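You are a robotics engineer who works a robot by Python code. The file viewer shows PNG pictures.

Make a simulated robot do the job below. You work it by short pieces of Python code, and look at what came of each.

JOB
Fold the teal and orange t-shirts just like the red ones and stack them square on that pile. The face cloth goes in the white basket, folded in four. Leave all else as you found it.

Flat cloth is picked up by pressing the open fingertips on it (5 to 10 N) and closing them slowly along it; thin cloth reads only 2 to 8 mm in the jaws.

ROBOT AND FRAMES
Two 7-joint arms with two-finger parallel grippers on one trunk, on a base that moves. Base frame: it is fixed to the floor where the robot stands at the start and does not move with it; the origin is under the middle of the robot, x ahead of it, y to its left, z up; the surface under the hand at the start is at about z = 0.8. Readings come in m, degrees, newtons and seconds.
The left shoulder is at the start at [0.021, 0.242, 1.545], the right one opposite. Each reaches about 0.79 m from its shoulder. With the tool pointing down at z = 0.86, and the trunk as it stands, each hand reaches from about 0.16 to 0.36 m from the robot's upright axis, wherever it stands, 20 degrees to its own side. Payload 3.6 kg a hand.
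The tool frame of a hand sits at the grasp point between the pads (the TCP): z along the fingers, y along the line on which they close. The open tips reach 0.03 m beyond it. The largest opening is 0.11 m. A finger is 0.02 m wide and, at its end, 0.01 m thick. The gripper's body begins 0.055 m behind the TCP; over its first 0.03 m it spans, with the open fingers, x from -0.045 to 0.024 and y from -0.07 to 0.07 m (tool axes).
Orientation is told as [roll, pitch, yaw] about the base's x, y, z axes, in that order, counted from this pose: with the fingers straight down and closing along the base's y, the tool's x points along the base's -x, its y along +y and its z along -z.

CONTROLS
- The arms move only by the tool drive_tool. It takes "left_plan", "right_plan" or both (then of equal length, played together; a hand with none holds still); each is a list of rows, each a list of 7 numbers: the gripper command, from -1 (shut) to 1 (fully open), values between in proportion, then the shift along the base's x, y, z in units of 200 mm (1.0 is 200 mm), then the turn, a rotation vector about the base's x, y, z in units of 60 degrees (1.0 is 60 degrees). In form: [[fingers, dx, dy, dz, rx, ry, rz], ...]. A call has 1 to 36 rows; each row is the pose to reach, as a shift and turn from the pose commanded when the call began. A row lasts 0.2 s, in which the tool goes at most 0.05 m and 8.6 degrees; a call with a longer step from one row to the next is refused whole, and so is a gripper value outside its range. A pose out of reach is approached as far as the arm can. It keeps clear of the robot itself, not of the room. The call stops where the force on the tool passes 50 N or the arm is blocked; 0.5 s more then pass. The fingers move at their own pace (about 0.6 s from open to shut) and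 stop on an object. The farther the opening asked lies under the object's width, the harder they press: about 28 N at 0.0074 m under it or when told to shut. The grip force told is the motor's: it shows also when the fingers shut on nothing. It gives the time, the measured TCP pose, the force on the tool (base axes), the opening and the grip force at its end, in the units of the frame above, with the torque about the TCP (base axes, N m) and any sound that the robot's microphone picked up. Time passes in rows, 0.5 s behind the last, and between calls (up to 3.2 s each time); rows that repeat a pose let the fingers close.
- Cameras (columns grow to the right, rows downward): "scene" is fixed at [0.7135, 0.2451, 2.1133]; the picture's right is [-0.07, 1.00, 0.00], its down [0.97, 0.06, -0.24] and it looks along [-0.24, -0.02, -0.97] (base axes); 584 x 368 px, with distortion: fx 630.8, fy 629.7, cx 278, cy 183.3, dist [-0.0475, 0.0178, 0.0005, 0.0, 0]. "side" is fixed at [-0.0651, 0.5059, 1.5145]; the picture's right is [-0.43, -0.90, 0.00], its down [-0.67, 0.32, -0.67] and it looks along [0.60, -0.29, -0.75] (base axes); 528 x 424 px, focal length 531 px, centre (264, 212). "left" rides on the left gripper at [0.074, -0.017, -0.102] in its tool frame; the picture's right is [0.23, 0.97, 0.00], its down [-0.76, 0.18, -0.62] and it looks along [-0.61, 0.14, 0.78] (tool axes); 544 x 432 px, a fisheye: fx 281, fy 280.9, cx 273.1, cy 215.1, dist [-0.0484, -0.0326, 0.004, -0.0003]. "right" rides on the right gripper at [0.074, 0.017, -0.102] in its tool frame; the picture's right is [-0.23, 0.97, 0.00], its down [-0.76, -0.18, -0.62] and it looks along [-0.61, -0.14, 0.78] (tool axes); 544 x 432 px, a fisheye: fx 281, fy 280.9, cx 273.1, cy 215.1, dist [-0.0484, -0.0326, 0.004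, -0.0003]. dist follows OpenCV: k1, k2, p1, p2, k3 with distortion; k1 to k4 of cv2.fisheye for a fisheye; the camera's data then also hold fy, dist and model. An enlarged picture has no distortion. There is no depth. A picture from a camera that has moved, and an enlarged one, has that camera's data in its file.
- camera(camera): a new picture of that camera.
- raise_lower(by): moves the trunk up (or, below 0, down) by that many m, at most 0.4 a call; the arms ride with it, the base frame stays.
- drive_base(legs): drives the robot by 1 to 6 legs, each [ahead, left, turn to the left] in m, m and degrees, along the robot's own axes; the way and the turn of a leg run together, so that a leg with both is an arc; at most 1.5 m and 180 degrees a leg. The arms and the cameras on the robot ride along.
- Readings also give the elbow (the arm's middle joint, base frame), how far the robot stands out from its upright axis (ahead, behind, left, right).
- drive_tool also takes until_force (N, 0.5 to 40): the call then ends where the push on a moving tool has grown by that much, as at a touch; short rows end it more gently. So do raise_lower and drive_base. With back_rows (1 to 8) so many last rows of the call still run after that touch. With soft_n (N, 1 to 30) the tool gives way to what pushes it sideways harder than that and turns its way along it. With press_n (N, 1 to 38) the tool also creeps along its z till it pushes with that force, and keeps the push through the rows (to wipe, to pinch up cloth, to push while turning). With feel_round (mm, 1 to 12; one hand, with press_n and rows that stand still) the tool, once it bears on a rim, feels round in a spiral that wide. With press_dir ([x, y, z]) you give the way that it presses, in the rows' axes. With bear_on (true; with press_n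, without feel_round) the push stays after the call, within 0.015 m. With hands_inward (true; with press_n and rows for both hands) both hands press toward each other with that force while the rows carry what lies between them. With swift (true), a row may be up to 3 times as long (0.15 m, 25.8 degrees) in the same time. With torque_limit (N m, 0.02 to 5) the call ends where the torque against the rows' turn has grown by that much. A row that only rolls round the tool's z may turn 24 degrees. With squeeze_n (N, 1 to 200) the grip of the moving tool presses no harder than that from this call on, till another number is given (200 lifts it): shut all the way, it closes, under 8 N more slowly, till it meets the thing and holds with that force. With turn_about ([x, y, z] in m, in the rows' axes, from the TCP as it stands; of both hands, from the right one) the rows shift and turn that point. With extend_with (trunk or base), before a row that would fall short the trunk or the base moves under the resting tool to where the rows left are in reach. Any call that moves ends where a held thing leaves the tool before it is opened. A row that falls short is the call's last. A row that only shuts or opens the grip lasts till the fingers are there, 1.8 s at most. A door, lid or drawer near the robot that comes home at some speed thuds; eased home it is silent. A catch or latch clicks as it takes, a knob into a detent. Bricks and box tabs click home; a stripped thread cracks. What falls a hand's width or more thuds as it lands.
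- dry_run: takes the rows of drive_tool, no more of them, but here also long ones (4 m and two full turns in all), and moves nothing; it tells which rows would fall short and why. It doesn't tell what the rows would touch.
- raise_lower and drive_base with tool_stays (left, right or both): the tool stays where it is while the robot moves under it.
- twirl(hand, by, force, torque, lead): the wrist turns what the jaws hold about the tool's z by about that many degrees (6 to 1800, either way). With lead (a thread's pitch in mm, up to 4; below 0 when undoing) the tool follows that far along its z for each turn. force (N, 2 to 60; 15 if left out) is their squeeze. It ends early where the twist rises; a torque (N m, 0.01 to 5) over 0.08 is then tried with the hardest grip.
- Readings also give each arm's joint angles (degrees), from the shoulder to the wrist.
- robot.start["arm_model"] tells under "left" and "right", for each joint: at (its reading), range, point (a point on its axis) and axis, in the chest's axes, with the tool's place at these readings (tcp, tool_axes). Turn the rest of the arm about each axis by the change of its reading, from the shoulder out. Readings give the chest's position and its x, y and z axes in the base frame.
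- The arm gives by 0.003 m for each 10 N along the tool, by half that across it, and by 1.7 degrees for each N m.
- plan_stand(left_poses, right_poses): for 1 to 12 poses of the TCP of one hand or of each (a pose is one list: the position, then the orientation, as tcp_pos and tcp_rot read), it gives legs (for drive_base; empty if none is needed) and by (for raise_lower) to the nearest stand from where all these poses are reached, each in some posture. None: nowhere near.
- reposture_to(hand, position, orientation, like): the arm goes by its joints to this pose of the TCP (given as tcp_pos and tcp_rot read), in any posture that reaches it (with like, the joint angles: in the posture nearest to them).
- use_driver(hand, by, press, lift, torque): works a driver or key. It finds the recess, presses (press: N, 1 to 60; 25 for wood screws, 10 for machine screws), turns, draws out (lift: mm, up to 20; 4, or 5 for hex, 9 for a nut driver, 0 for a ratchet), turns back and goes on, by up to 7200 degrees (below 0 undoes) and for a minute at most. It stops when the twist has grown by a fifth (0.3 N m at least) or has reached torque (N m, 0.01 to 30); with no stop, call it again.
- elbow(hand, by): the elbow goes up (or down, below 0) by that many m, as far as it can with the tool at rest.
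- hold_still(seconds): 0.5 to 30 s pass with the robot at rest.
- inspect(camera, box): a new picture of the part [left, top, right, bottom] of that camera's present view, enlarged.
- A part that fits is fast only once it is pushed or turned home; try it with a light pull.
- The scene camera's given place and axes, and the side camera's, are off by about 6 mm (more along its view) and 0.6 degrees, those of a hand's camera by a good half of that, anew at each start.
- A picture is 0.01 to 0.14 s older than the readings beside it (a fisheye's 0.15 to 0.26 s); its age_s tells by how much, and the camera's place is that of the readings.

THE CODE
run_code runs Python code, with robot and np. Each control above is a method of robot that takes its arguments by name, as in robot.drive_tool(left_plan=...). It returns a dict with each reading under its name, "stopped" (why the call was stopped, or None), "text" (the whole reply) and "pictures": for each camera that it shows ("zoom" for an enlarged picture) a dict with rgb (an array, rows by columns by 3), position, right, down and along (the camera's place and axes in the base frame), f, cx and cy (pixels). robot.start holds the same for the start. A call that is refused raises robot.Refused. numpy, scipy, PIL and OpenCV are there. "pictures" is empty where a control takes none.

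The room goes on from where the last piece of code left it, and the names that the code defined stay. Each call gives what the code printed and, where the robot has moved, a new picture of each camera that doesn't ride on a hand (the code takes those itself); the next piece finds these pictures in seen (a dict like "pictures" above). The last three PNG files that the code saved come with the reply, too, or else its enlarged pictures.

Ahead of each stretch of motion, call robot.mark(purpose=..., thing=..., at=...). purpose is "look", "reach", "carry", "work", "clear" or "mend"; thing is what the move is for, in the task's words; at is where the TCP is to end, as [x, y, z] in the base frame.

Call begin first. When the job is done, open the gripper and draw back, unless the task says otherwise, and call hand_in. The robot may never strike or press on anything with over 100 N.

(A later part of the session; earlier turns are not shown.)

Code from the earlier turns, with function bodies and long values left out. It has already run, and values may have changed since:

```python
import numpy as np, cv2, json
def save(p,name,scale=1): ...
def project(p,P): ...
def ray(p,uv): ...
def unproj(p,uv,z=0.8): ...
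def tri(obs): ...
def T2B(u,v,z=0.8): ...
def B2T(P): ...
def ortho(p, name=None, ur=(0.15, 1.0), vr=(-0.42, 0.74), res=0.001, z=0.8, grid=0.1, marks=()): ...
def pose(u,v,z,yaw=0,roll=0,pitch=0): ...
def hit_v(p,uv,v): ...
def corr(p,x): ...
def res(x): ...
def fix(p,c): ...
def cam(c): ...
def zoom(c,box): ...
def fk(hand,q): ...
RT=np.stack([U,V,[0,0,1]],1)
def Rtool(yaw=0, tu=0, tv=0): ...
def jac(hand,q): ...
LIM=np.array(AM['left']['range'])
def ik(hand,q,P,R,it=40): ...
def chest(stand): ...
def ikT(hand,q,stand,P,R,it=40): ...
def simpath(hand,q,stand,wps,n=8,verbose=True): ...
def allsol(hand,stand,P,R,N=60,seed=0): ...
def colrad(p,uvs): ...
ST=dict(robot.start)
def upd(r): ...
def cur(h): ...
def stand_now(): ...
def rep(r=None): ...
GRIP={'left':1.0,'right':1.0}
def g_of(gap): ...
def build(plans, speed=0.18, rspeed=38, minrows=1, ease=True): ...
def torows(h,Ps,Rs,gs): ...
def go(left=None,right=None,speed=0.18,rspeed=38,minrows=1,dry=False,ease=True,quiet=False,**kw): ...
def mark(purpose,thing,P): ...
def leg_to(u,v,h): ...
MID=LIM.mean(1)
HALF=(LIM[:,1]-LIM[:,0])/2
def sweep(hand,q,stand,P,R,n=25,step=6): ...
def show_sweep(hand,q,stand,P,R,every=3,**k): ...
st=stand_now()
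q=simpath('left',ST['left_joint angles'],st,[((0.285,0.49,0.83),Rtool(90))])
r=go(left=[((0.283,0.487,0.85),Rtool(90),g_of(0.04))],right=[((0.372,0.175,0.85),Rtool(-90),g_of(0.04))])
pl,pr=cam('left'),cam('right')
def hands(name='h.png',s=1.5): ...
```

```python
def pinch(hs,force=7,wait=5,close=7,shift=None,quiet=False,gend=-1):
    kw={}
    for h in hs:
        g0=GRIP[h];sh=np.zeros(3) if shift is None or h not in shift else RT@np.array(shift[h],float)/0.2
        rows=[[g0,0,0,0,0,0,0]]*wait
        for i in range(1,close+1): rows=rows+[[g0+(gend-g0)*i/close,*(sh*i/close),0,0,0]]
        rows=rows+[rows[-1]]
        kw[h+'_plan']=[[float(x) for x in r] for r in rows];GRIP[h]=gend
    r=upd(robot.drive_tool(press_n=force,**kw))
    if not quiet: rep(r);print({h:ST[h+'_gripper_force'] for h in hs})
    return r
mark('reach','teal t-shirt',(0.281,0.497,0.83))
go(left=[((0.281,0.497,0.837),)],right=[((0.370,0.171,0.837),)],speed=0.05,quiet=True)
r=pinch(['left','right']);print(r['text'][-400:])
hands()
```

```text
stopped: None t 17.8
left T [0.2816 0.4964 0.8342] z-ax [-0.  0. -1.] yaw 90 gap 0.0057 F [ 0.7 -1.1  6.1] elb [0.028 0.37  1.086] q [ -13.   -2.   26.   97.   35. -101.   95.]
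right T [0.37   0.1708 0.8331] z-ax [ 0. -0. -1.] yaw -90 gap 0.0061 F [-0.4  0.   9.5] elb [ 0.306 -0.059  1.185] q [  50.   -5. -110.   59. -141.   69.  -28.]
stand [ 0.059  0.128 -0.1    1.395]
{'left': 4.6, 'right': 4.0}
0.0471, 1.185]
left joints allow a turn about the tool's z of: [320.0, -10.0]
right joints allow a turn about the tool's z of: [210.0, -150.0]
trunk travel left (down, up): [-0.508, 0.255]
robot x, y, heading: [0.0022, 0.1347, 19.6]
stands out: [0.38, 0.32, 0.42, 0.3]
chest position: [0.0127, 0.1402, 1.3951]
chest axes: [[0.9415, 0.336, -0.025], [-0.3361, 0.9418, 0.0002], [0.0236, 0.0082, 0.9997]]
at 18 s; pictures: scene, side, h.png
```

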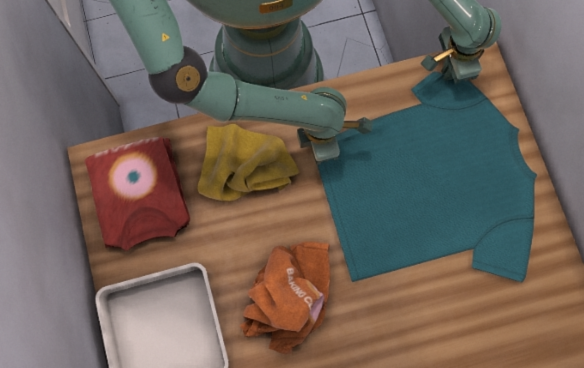

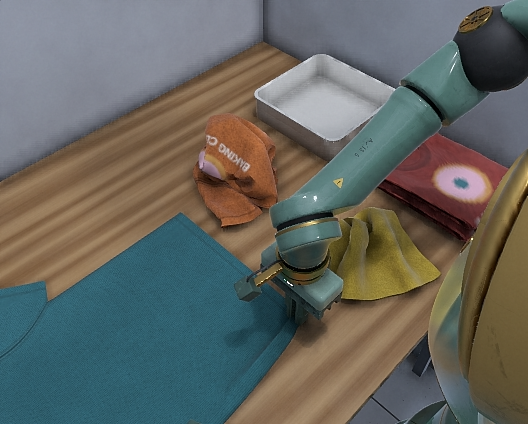

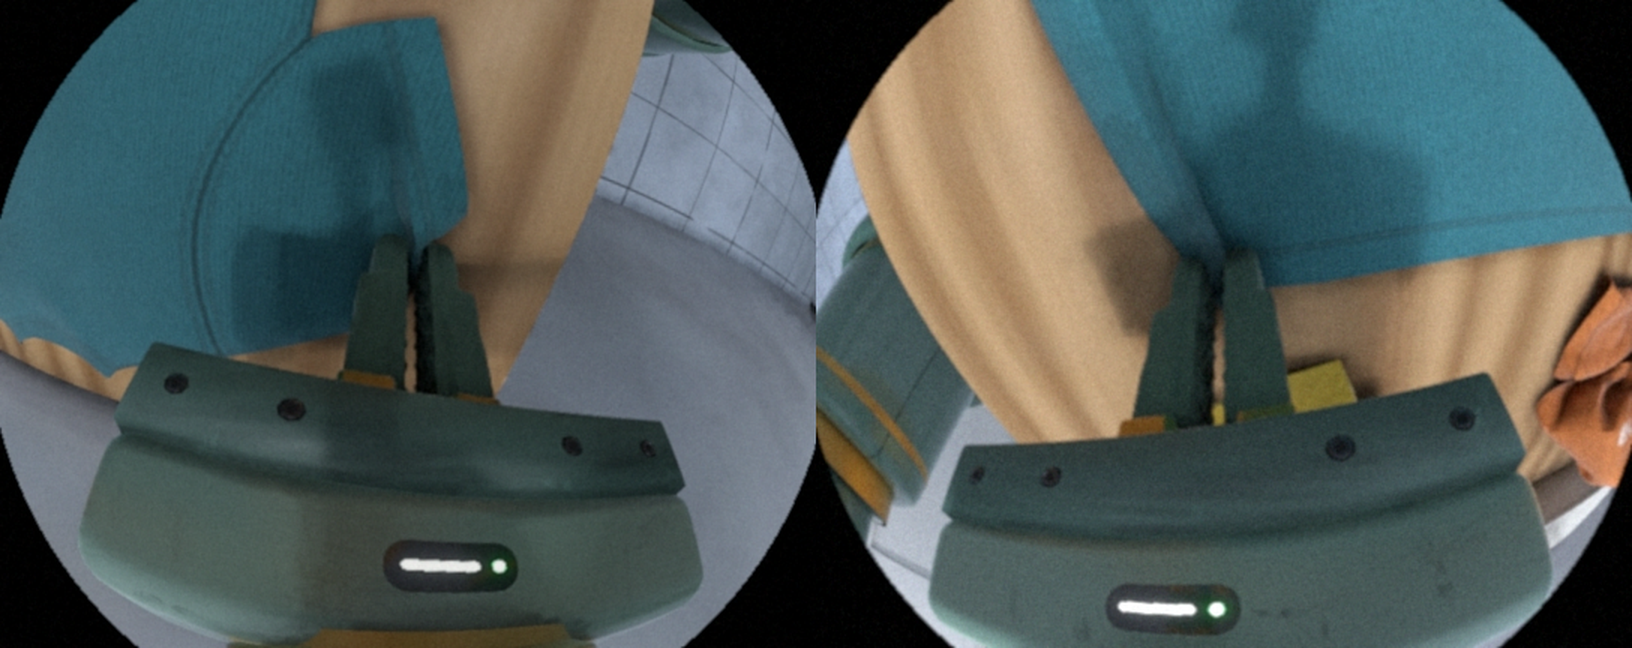

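```python
L=[((0.272,0.495,0.848),),((0.160,0.492,0.858),)];Rr=[((0.361,0.169,0.845),),((0.248,0.166,0.848),)]
r=go(left=L,right=Rr,speed=0.1,dry=True)
if 'every row' in r['text']:
    mark('work','teal t-shirt',L[-1][0])
    go(left=L,right=Rr,speed=0.1);print(ST['left_gripper_force'],ST['right_gripper_force'])
    hands()
def top(name='o1.png',ur=(0.15,0.85),vr=(-0.15,0.68),res=0.0008,grid=0.05,z=0.8,marks=()):
    p=cam('scene');c=project(p,np.array([T2B(u,v,z) for u in ur for v in vr]))
    box=[max(0,c[:,0].min()),max(0,c[:,1].min()),min(584,c[:,0].max()),min(368,c[:,1].max())]
    q=zoom('scene',box);ortho(q,name,ur=ur,vr=vr,res=res,grid=grid,z=z,marks=marks);return q
q=top(ur=(0.1,0.72),vr=(0.05,0.68),res=0.0007)
```

```text
7 rows; every row is in reach
7 rows
stopped: None t 19.8
left T [0.1592 0.4918 0.8557] z-ax [-0.  0. -1.] yaw 90 gap 0.0055 F [ 0.6 -0.3 -0.3] elb [-0.076  0.343  1.124] q [-33.  -8.  30. 114.  40. -96.  88.]
right T [0.2478 0.1657 0.8448] z-ax [-0.   -0.01 -1.  ] yaw -90 gap 0.0059 F [ 0.3  0.1 -0.1] elb [ 0.303 -0.079  1.178] q [  50.   -2. -121.   84. -154.   76.   -4.]
stand [ 0.06   0.129 -0.1    1.395]
4.5 2.9
at 20 s; pictures: scene, side, h.png, o1.png
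```

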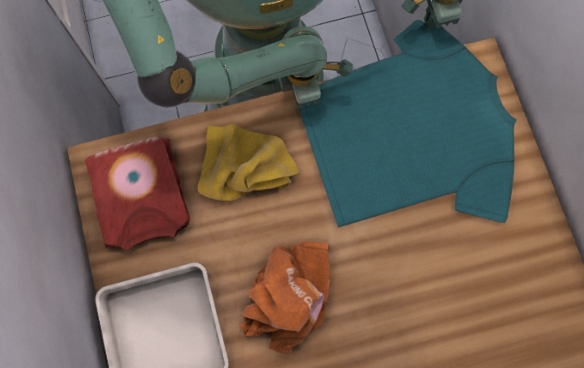

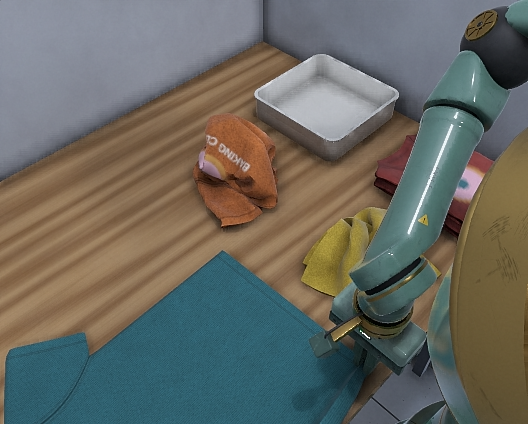

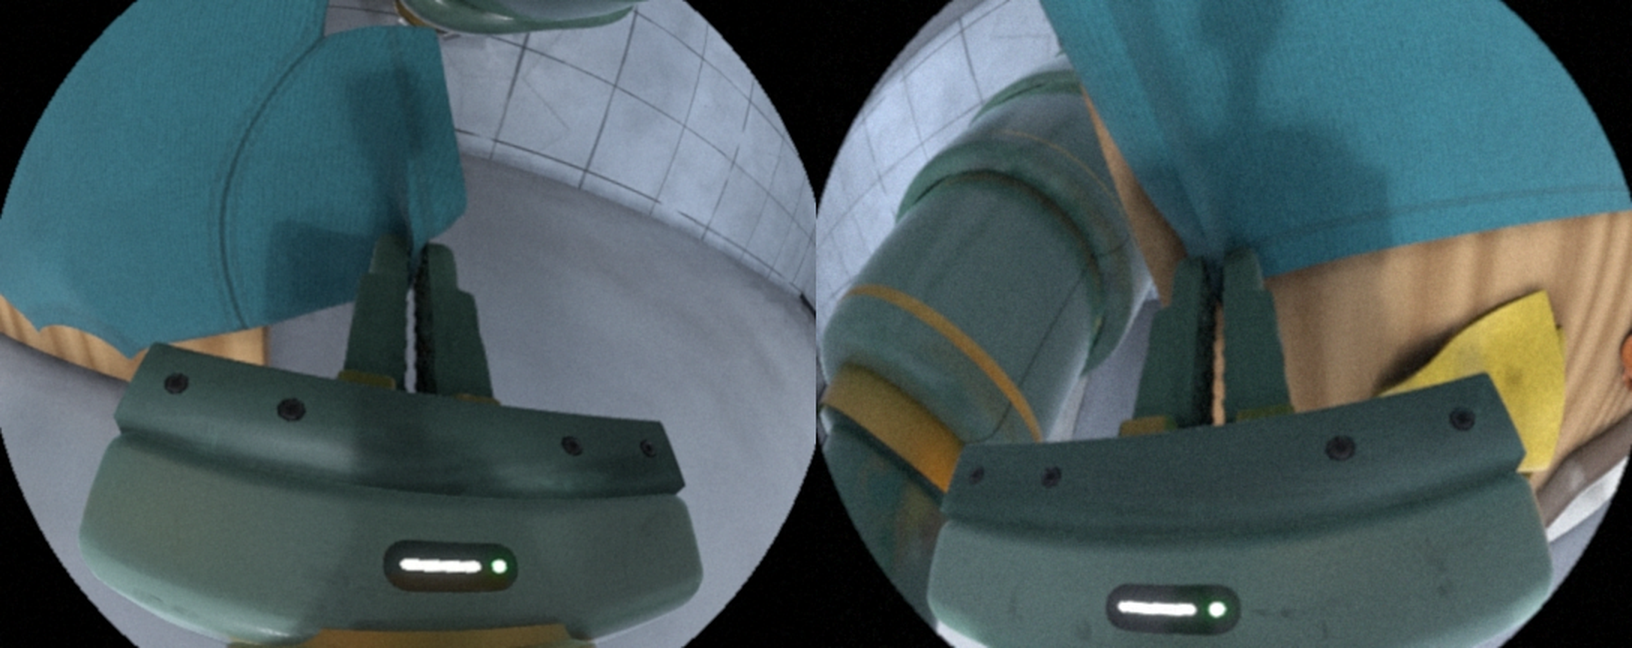

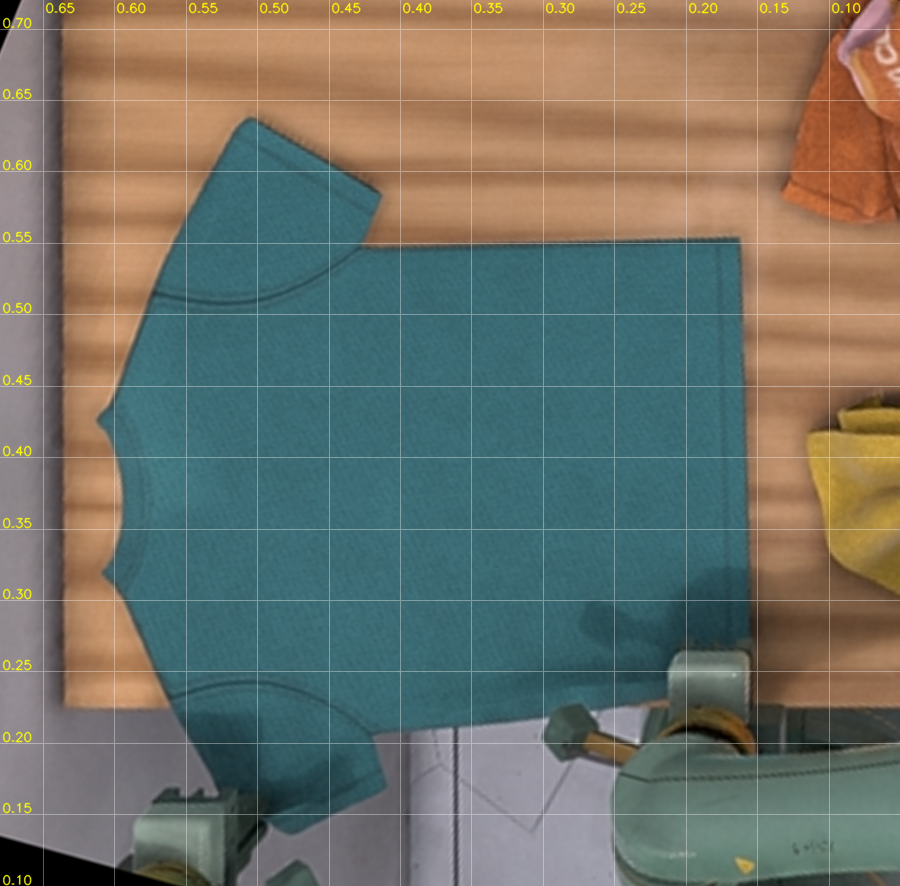

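```python
def arc(p0,p1,h,n=6,a0=0):
    p0=np.array(p0,float);p1=np.array(p1,float);out=[]
    for a in np.linspace(0,np.pi,n+1)[1:]:
        s=(1-np.cos(a))/2;P=p0+(p1-p0)*s;P[2]+=h*np.sin(a);out.append(P)
    return out
L=[(P,) for P in arc(cur('left')[0],(0.407,0.497,0.85),0.085)]
Rr=[(P,) for P in arc(cur('right')[0],(0.322,0.169,0.848),0.018)]
r=go(left=L,right=Rr,speed=0.14,dry=True)
if 'every row' in r['text']:
    mark('work','teal t-shirt',L[-1][0])
    go(left=L,right=Rr,speed=0.14)
    hands();q=top(ur=(0.1,0.72),vr=(0.05,0.68),res=0.0007)
```

```text
12 rows; every row is in reach
12 rows
stopped: None t 22.7
left T [0.407  0.4972 0.8497] z-ax [-0.01  0.   -1.  ] yaw 90 gap 0.0055 F [ 0.5 -0.1 -0.1] elb [0.135 0.413 1.088] q [   6.    6.   16.   80.   38. -104.  106.]
right T [0.3217 0.1696 0.8485] z-ax [-0.   -0.01 -1.  ] yaw -90 gap 0.0059 F [0.  0.1 0.2] elb [ 0.316 -0.075  1.193] q [  54.   -2. -116.   74. -145.   72.  -16.]
stand [ 0.06   0.128 -0.1    1.394]
at 23 s; pictures: scene, side, h.png, o1.png
```

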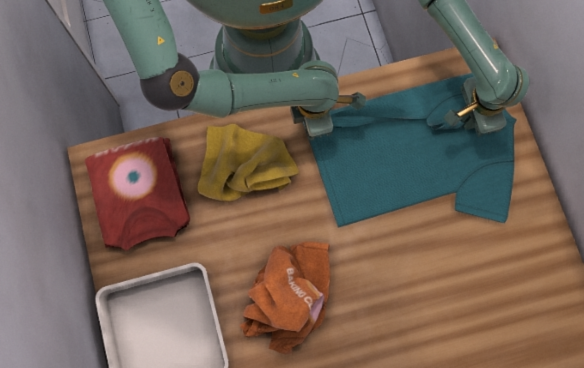

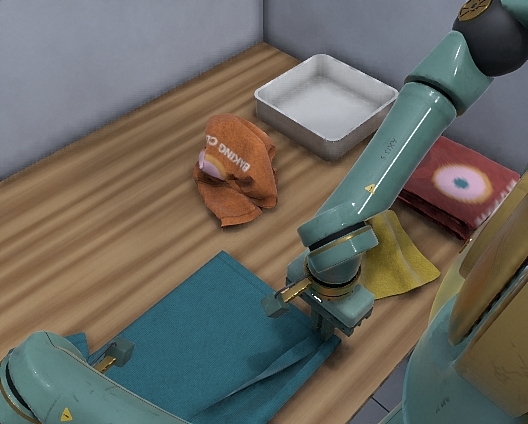

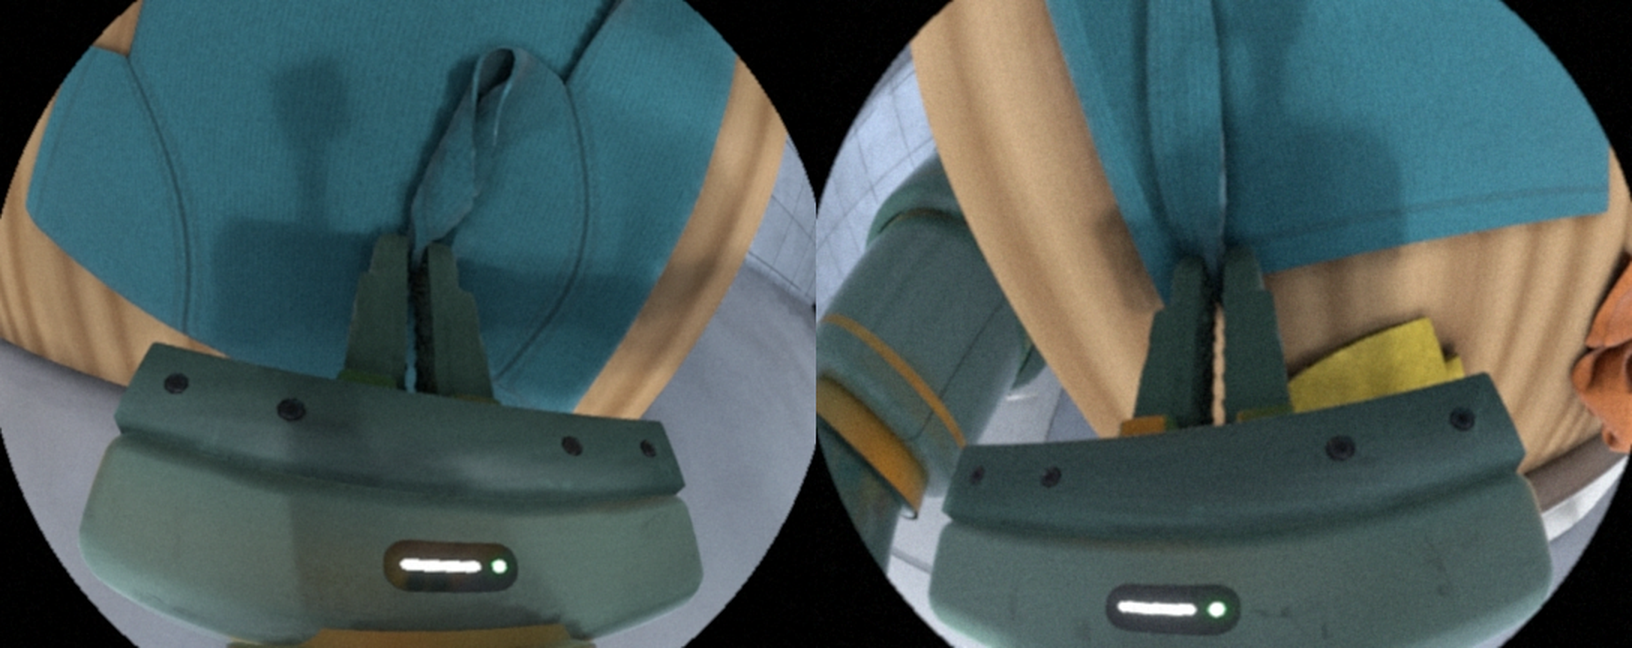

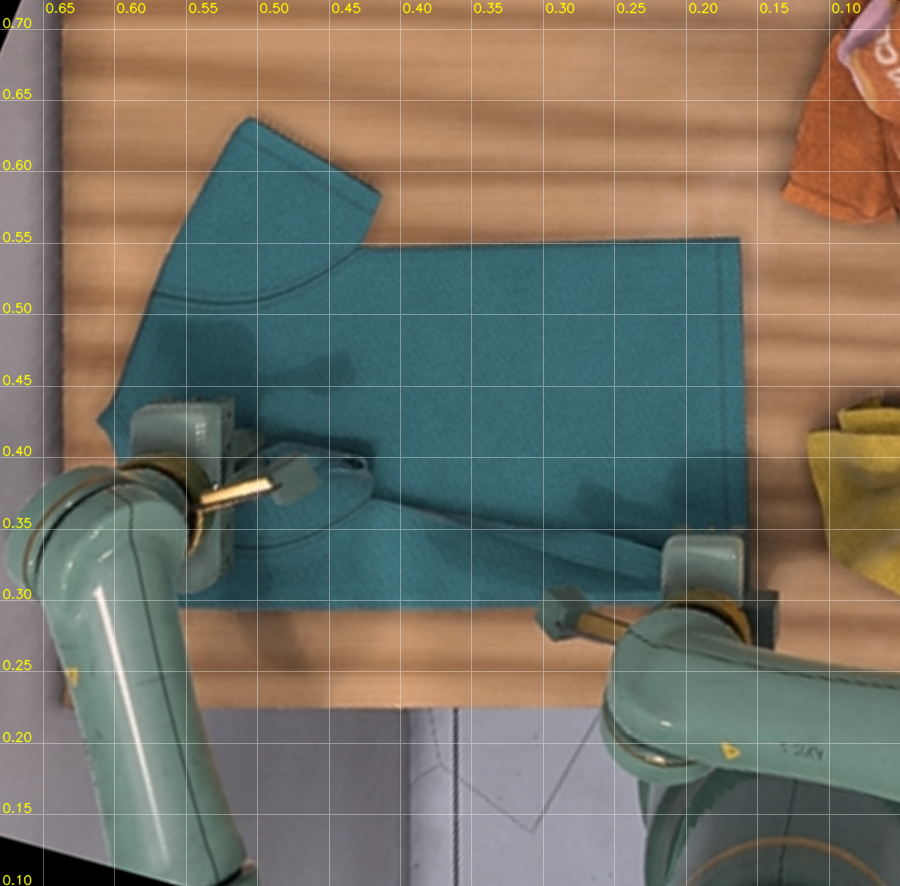

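```python
mark('clear','teal t-shirt',(0.50,0.50,0.90))
g=g_of(0.03)
go(left=[((0.403,0.497,0.848),None,g),((0.43,0.495,0.848),),((0.465,0.495,0.852),),((0.49,0.50,0.89),)],
   right=[((0.323,0.170,0.846),None,g),((0.35,0.171,0.846),),((0.385,0.172,0.85),),((0.41,0.172,0.89),)],speed=[0.01,0.08,0.08,0.12])
hands();q=top(ur=(0.1,0.72),vr=(0.05,0.68),res=0.0007)
```

```text
9 rows
stopped: None t 25.1
left T [0.4908 0.4998 0.8898] z-ax [-0.01 -0.   -1.  ] yaw 90 gap 0.0305 F [0.3 0.1 0. ] elb [0.215 0.42  1.116] q [  22.    8.   14.   67.   37. -108.  109.]
right T [0.4102 0.1707 0.8893] z-ax [ 0.  0. -1.] yaw -90 gap 0.0299 F [ 0.2 -0.2  0.1] elb [ 0.34  -0.069  1.226] q [  61.   -3. -111.   65. -133.   73.  -30.]
stand [ 0.06   0.129 -0.1    1.394]
at 25 s; pictures: scene, side, h.png, o1.png
```

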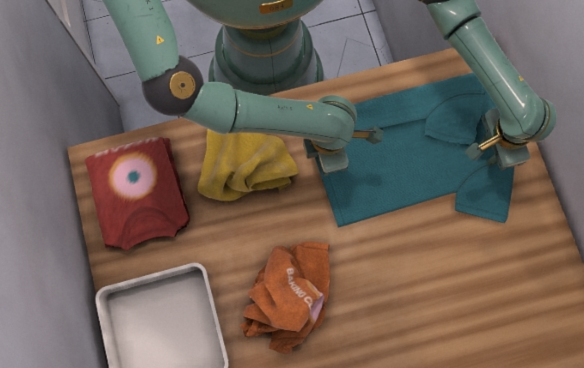

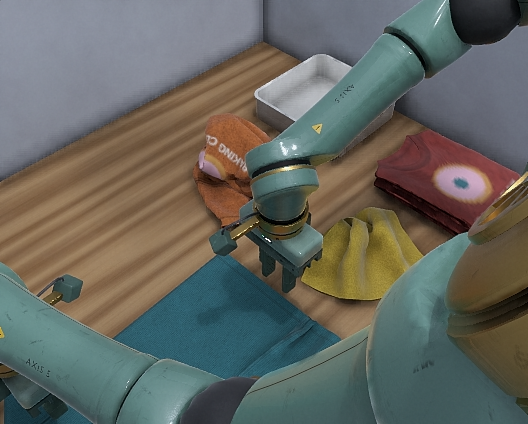

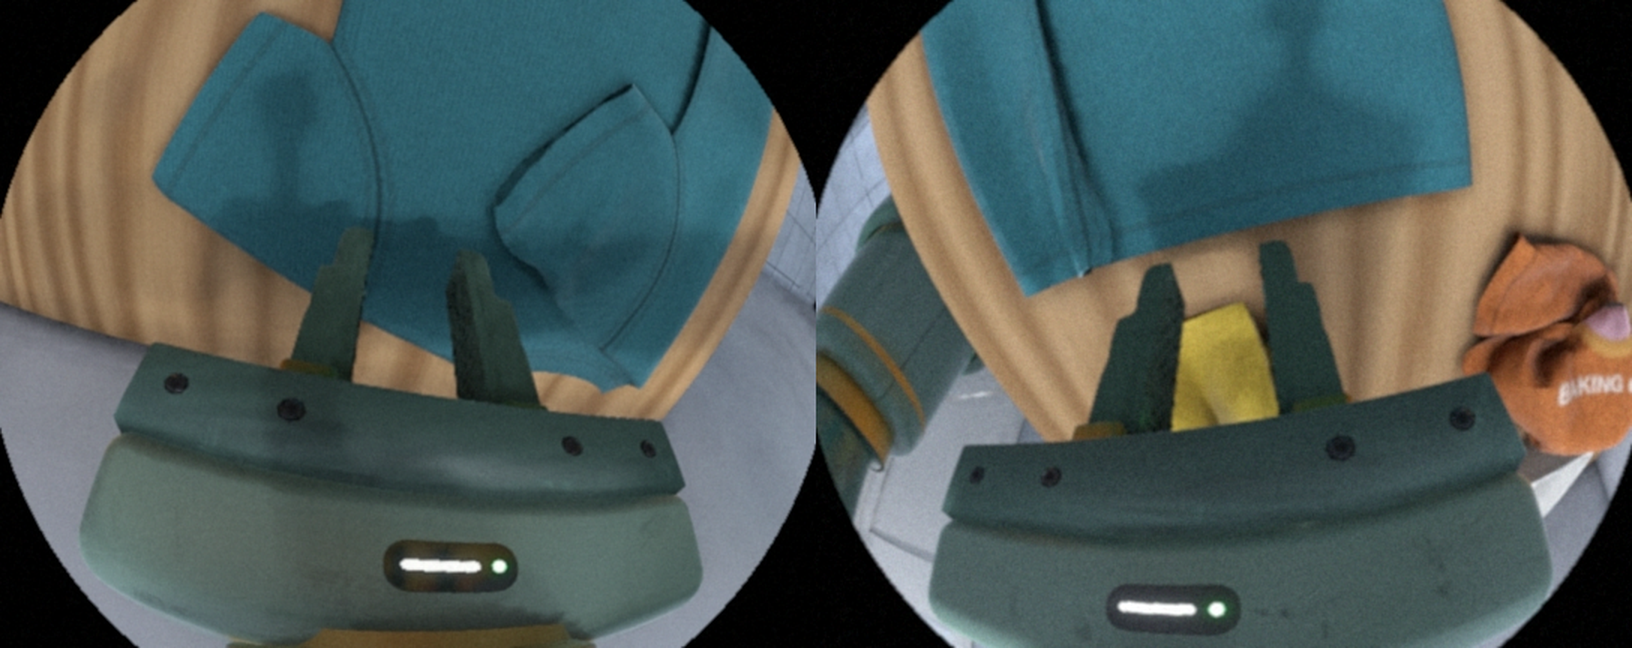

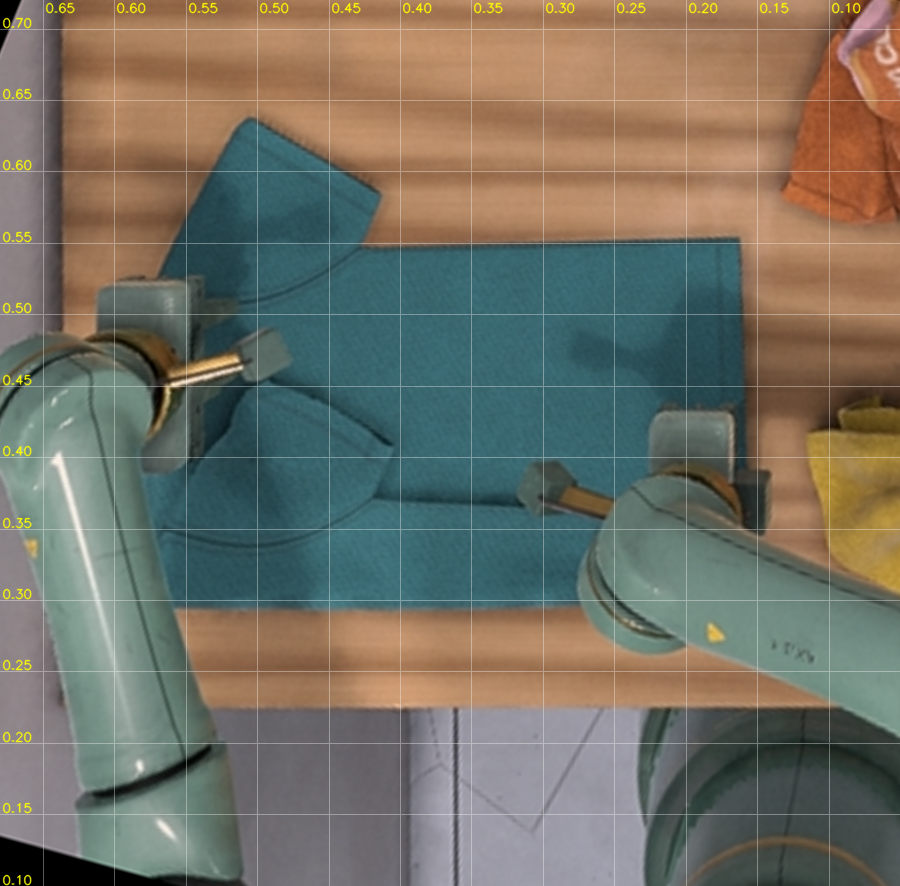

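```python
a=zoom('right',[100,60,260,220]);save(a,'z1.png',1.5)
b=zoom('side',[220,260,380,400]);save(b,'z2.png',1.5)
c=zoom('left',[290,30,480,280]);save(c,'z3.png',1.5)
```

```text
at 25 s; pictures: z1.png, z2.png, z3.png
```

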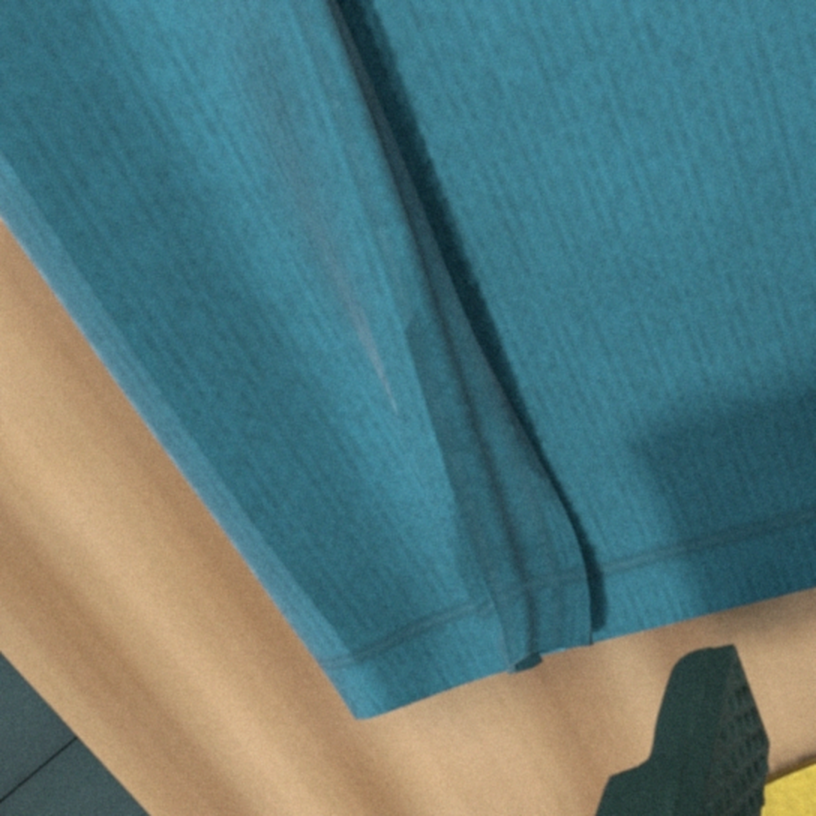

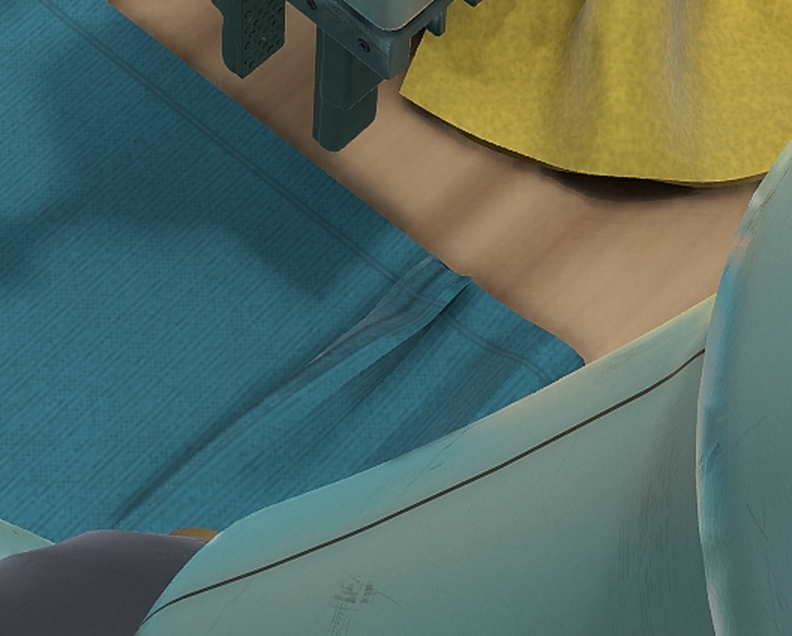

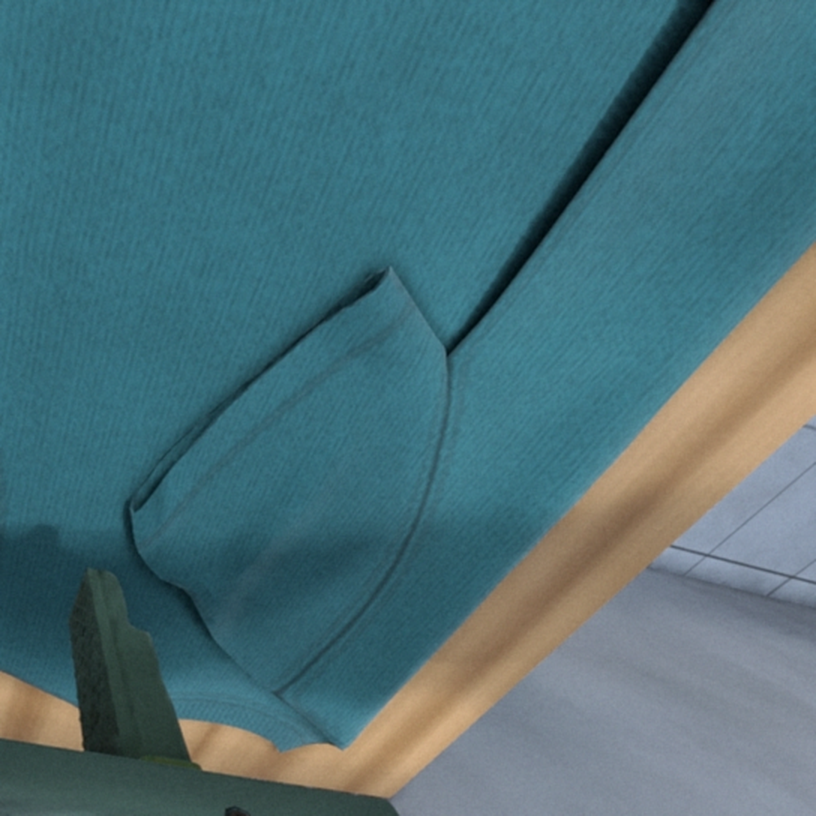

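```python
g=g_of(0.032)
L=[((0.605,0.503,1.03),Rtool(90),g)];Rr=[((0.523,0.175,1.03),Rtool(-90),g)]
r=go(left=L,right=Rr,dry=True)
if 'every row' in r['text']:
    mark('reach','teal t-shirt',(0.61,0.503,0.85))
    go(left=L,right=Rr,speed=0.2)
    r=upd(robot.raise_lower(by=-0.17));rep(r)
    pl,pr=hands()
    a=ortho(pl,'o1.png',ur=(0.5,0.72),vr=(0.38,0.6),res=0.0004,grid=0.02)
    b=ortho(pr,'o2.png',ur=(0.42,0.64),vr=(0.08,0.30),res=0.0004,grid=0.02)
```

```text
6 rows; every row is in reach
5 rows
stopped: None t 26.7
left T [0.6042 0.503  1.0302] z-ax [ 0.  0. -1.] yaw 90 gap 0.0305 F [0.1 0.1 0.1] elb [0.326 0.423 1.207] q [  49.    8.   14.   51.   37. -122.  115.]
right T [0.524  0.1754 1.0308] z-ax [ 0. -0. -1.] yaw -90 gap 0.0329 F [0.2 0.2 0.1] elb [ 0.376 -0.056  1.314] q [  78.   -6. -105.   56. -119.   85.  -51.]
stand [ 0.06   0.128 -0.1    1.394]
stopped: None t 29.4
left T [0.604  0.5033 0.861 ] z-ax [ 0. -0. -1.] yaw 90 gap 0.0305 F [ 0.2 -0.3 -0.3] elb [0.359 0.35  1.031] q [  55.   -7.   44.   65.    6. -122.   97.]
right T [0.5237 0.1758 0.8613] z-ax [ 0. -0. -1.] yaw -90 gap 0.0329 F [ 0.2  0.2 -0.2] elb [ 0.416 -0.067  1.167] q [  88.   -4. -113.   67. -112.   78.  -40.]
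stand [ 0.092  0.128 -0.1    1.225]
at 29 s; pictures: scene, side, h.png, o1.png, o2.png
```

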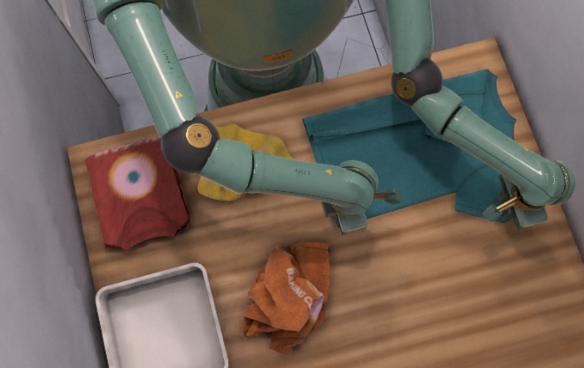

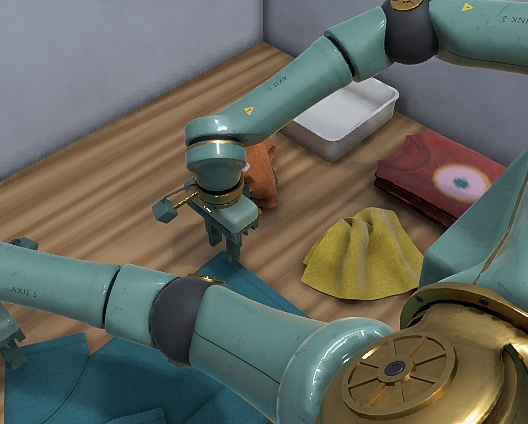

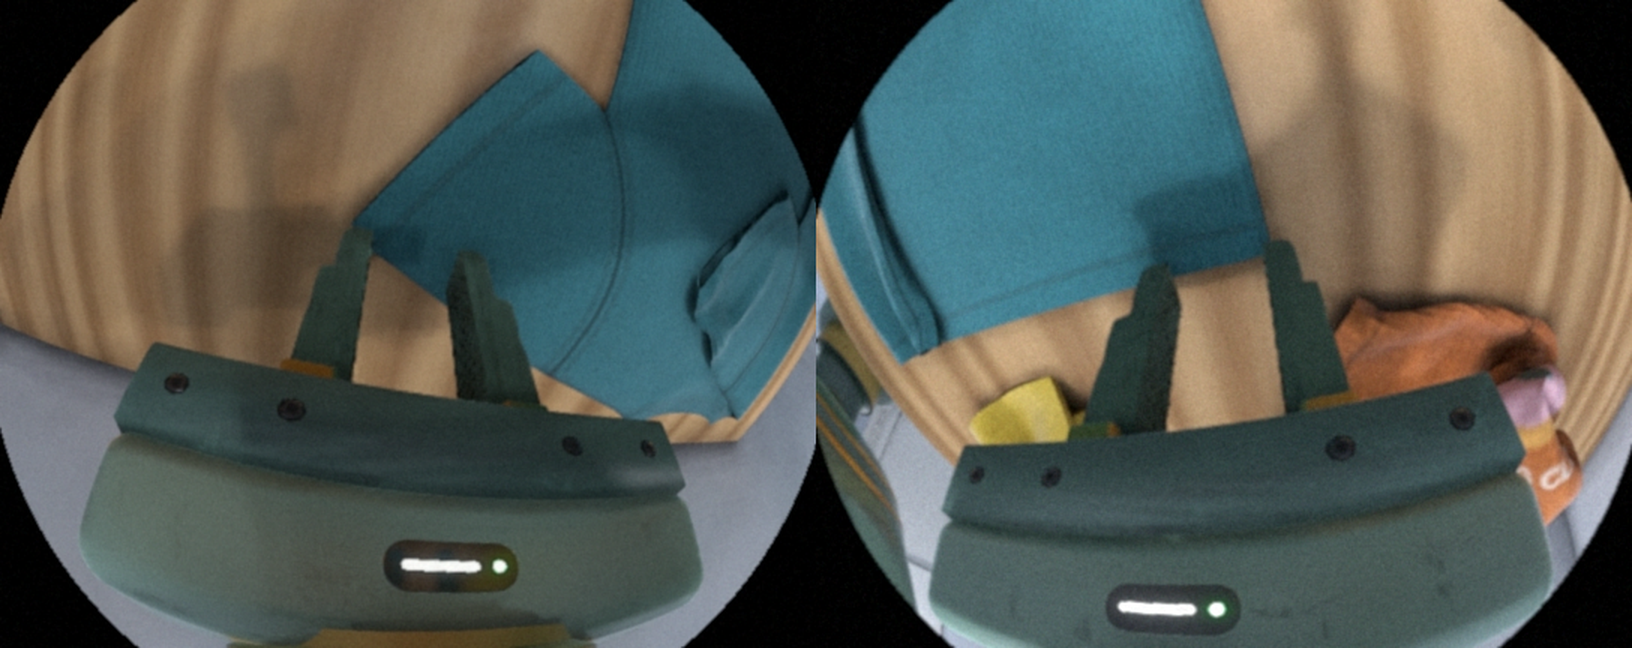

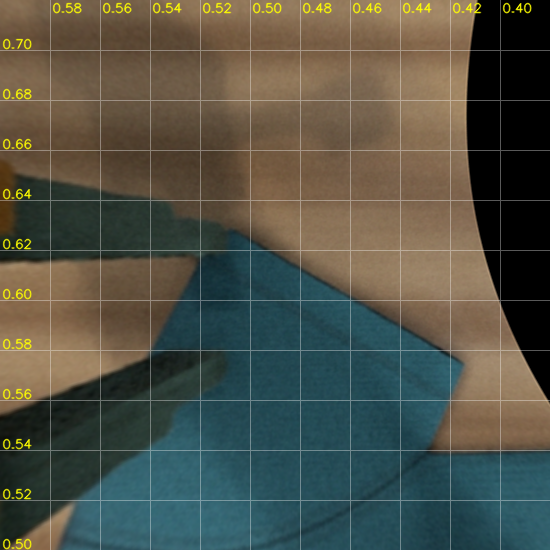

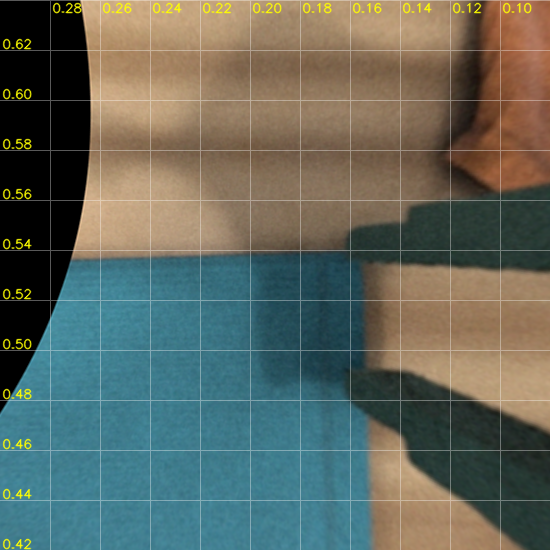

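```python
mark('reach','teal t-shirt',(0.605,0.504,0.834))
go(left=[((0.605,0.504,0.837),)],right=[((0.523,0.175,0.837),)],speed=0.06,quiet=True)
r=pinch(['left','right'],wait=3,close=5,shift={'left':(-0.012,0,0),'right':(-0.013,0,0)})
hands();q=top(ur=(0.1,0.72),vr=(0.05,0.68),res=0.0007)
```

```text
stopped: None t 32.5
left T [0.5944 0.504  0.8354] z-ax [ 0.01  0.01 -1.  ] yaw 90 gap 0.003 F [0.4 0.3 6.6] elb [0.348 0.351 1.017] q [  52.   -7.   44.   65.    6. -118.   95.]
right T [0.5112 0.1748 0.8323] z-ax [ 0.01  0.   -1.  ] yaw -90 gap 0.004 F [ 2.2 -0.5  8.5] elb [ 0.413 -0.066  1.149] q [  85.   -4. -114.   68. -114.   76.  -37.]
stand [ 0.092  0.128 -0.1    1.225]
{'left': 28.3, 'right': 28.1}
at 34 s; pictures: scene, side, h.png, o1.png
```

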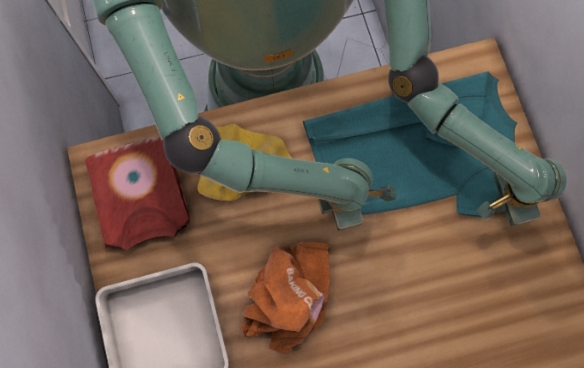

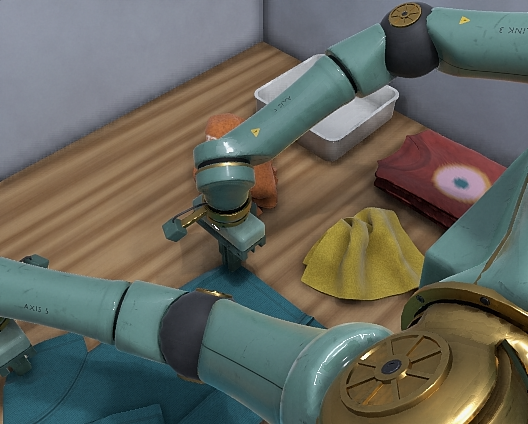

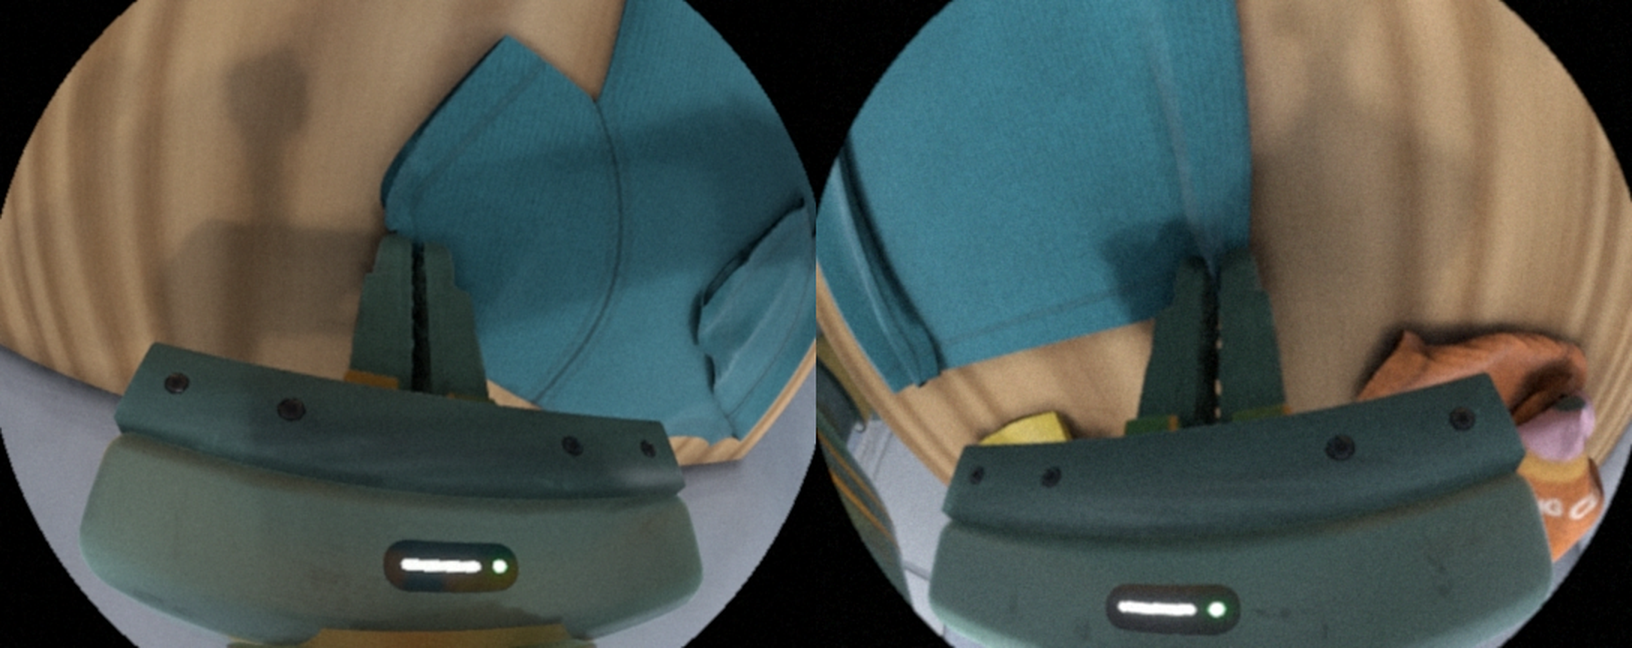

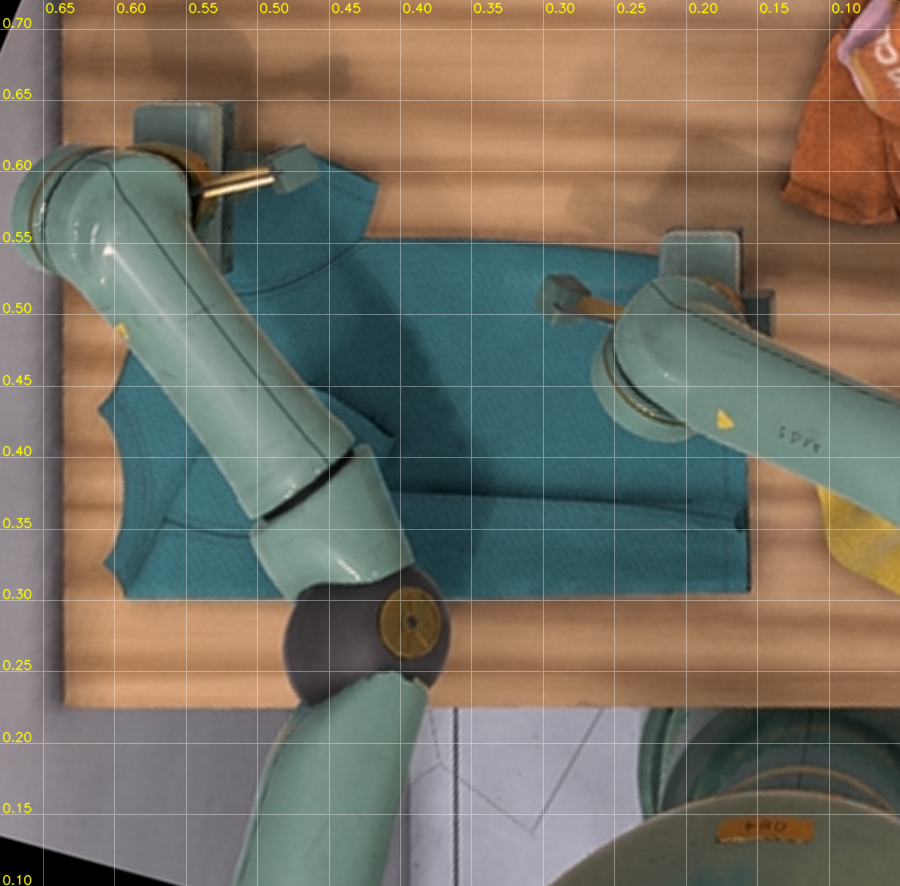

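```python
L=[(P,) for P in arc(cur('left')[0],(0.350,0.502,0.853),0.092)]
Rr=[(P,) for P in arc(cur('right')[0],(0.435,0.174,0.846),0.026)]
r=go(left=L,right=Rr,speed=0.14,dry=True)
if 'every row' in r['text']:
    mark('work','teal t-shirt',L[-1][0])
    go(left=L,right=Rr,speed=0.14)
    hands();q=top(ur=(0.1,0.72),vr=(0.05,0.68),res=0.0007)
```

```text
12 rows; every row is in reach
12 rows
stopped: stopped in row 5 (left hand): the arm was blocked (forearm on something outside); the commanded pose is now the measured one t 36.8
left T [0.5675 0.5009 0.8894] z-ax [ 0.01  0.   -1.  ] yaw 89 gap 0.0029 F [-0.1  0.1 -0.2] elb [0.286 0.575 1.062] q [  49.   44.  -38.   81.   96. -119.  149.]
right T [0.5009 0.1748 0.8467] z-ax [ 0.  0. -1.] yaw -90 gap 0.0039 F [ 0.2 -0.1 -0.1] elb [ 0.416 -0.072  1.16 ] q [  87.   -3. -114.   72. -114.   77.  -34.]
stand [ 0.093  0.127 -0.1    1.224]
at 37 s; pictures: scene, side, h.png, o1.png
```

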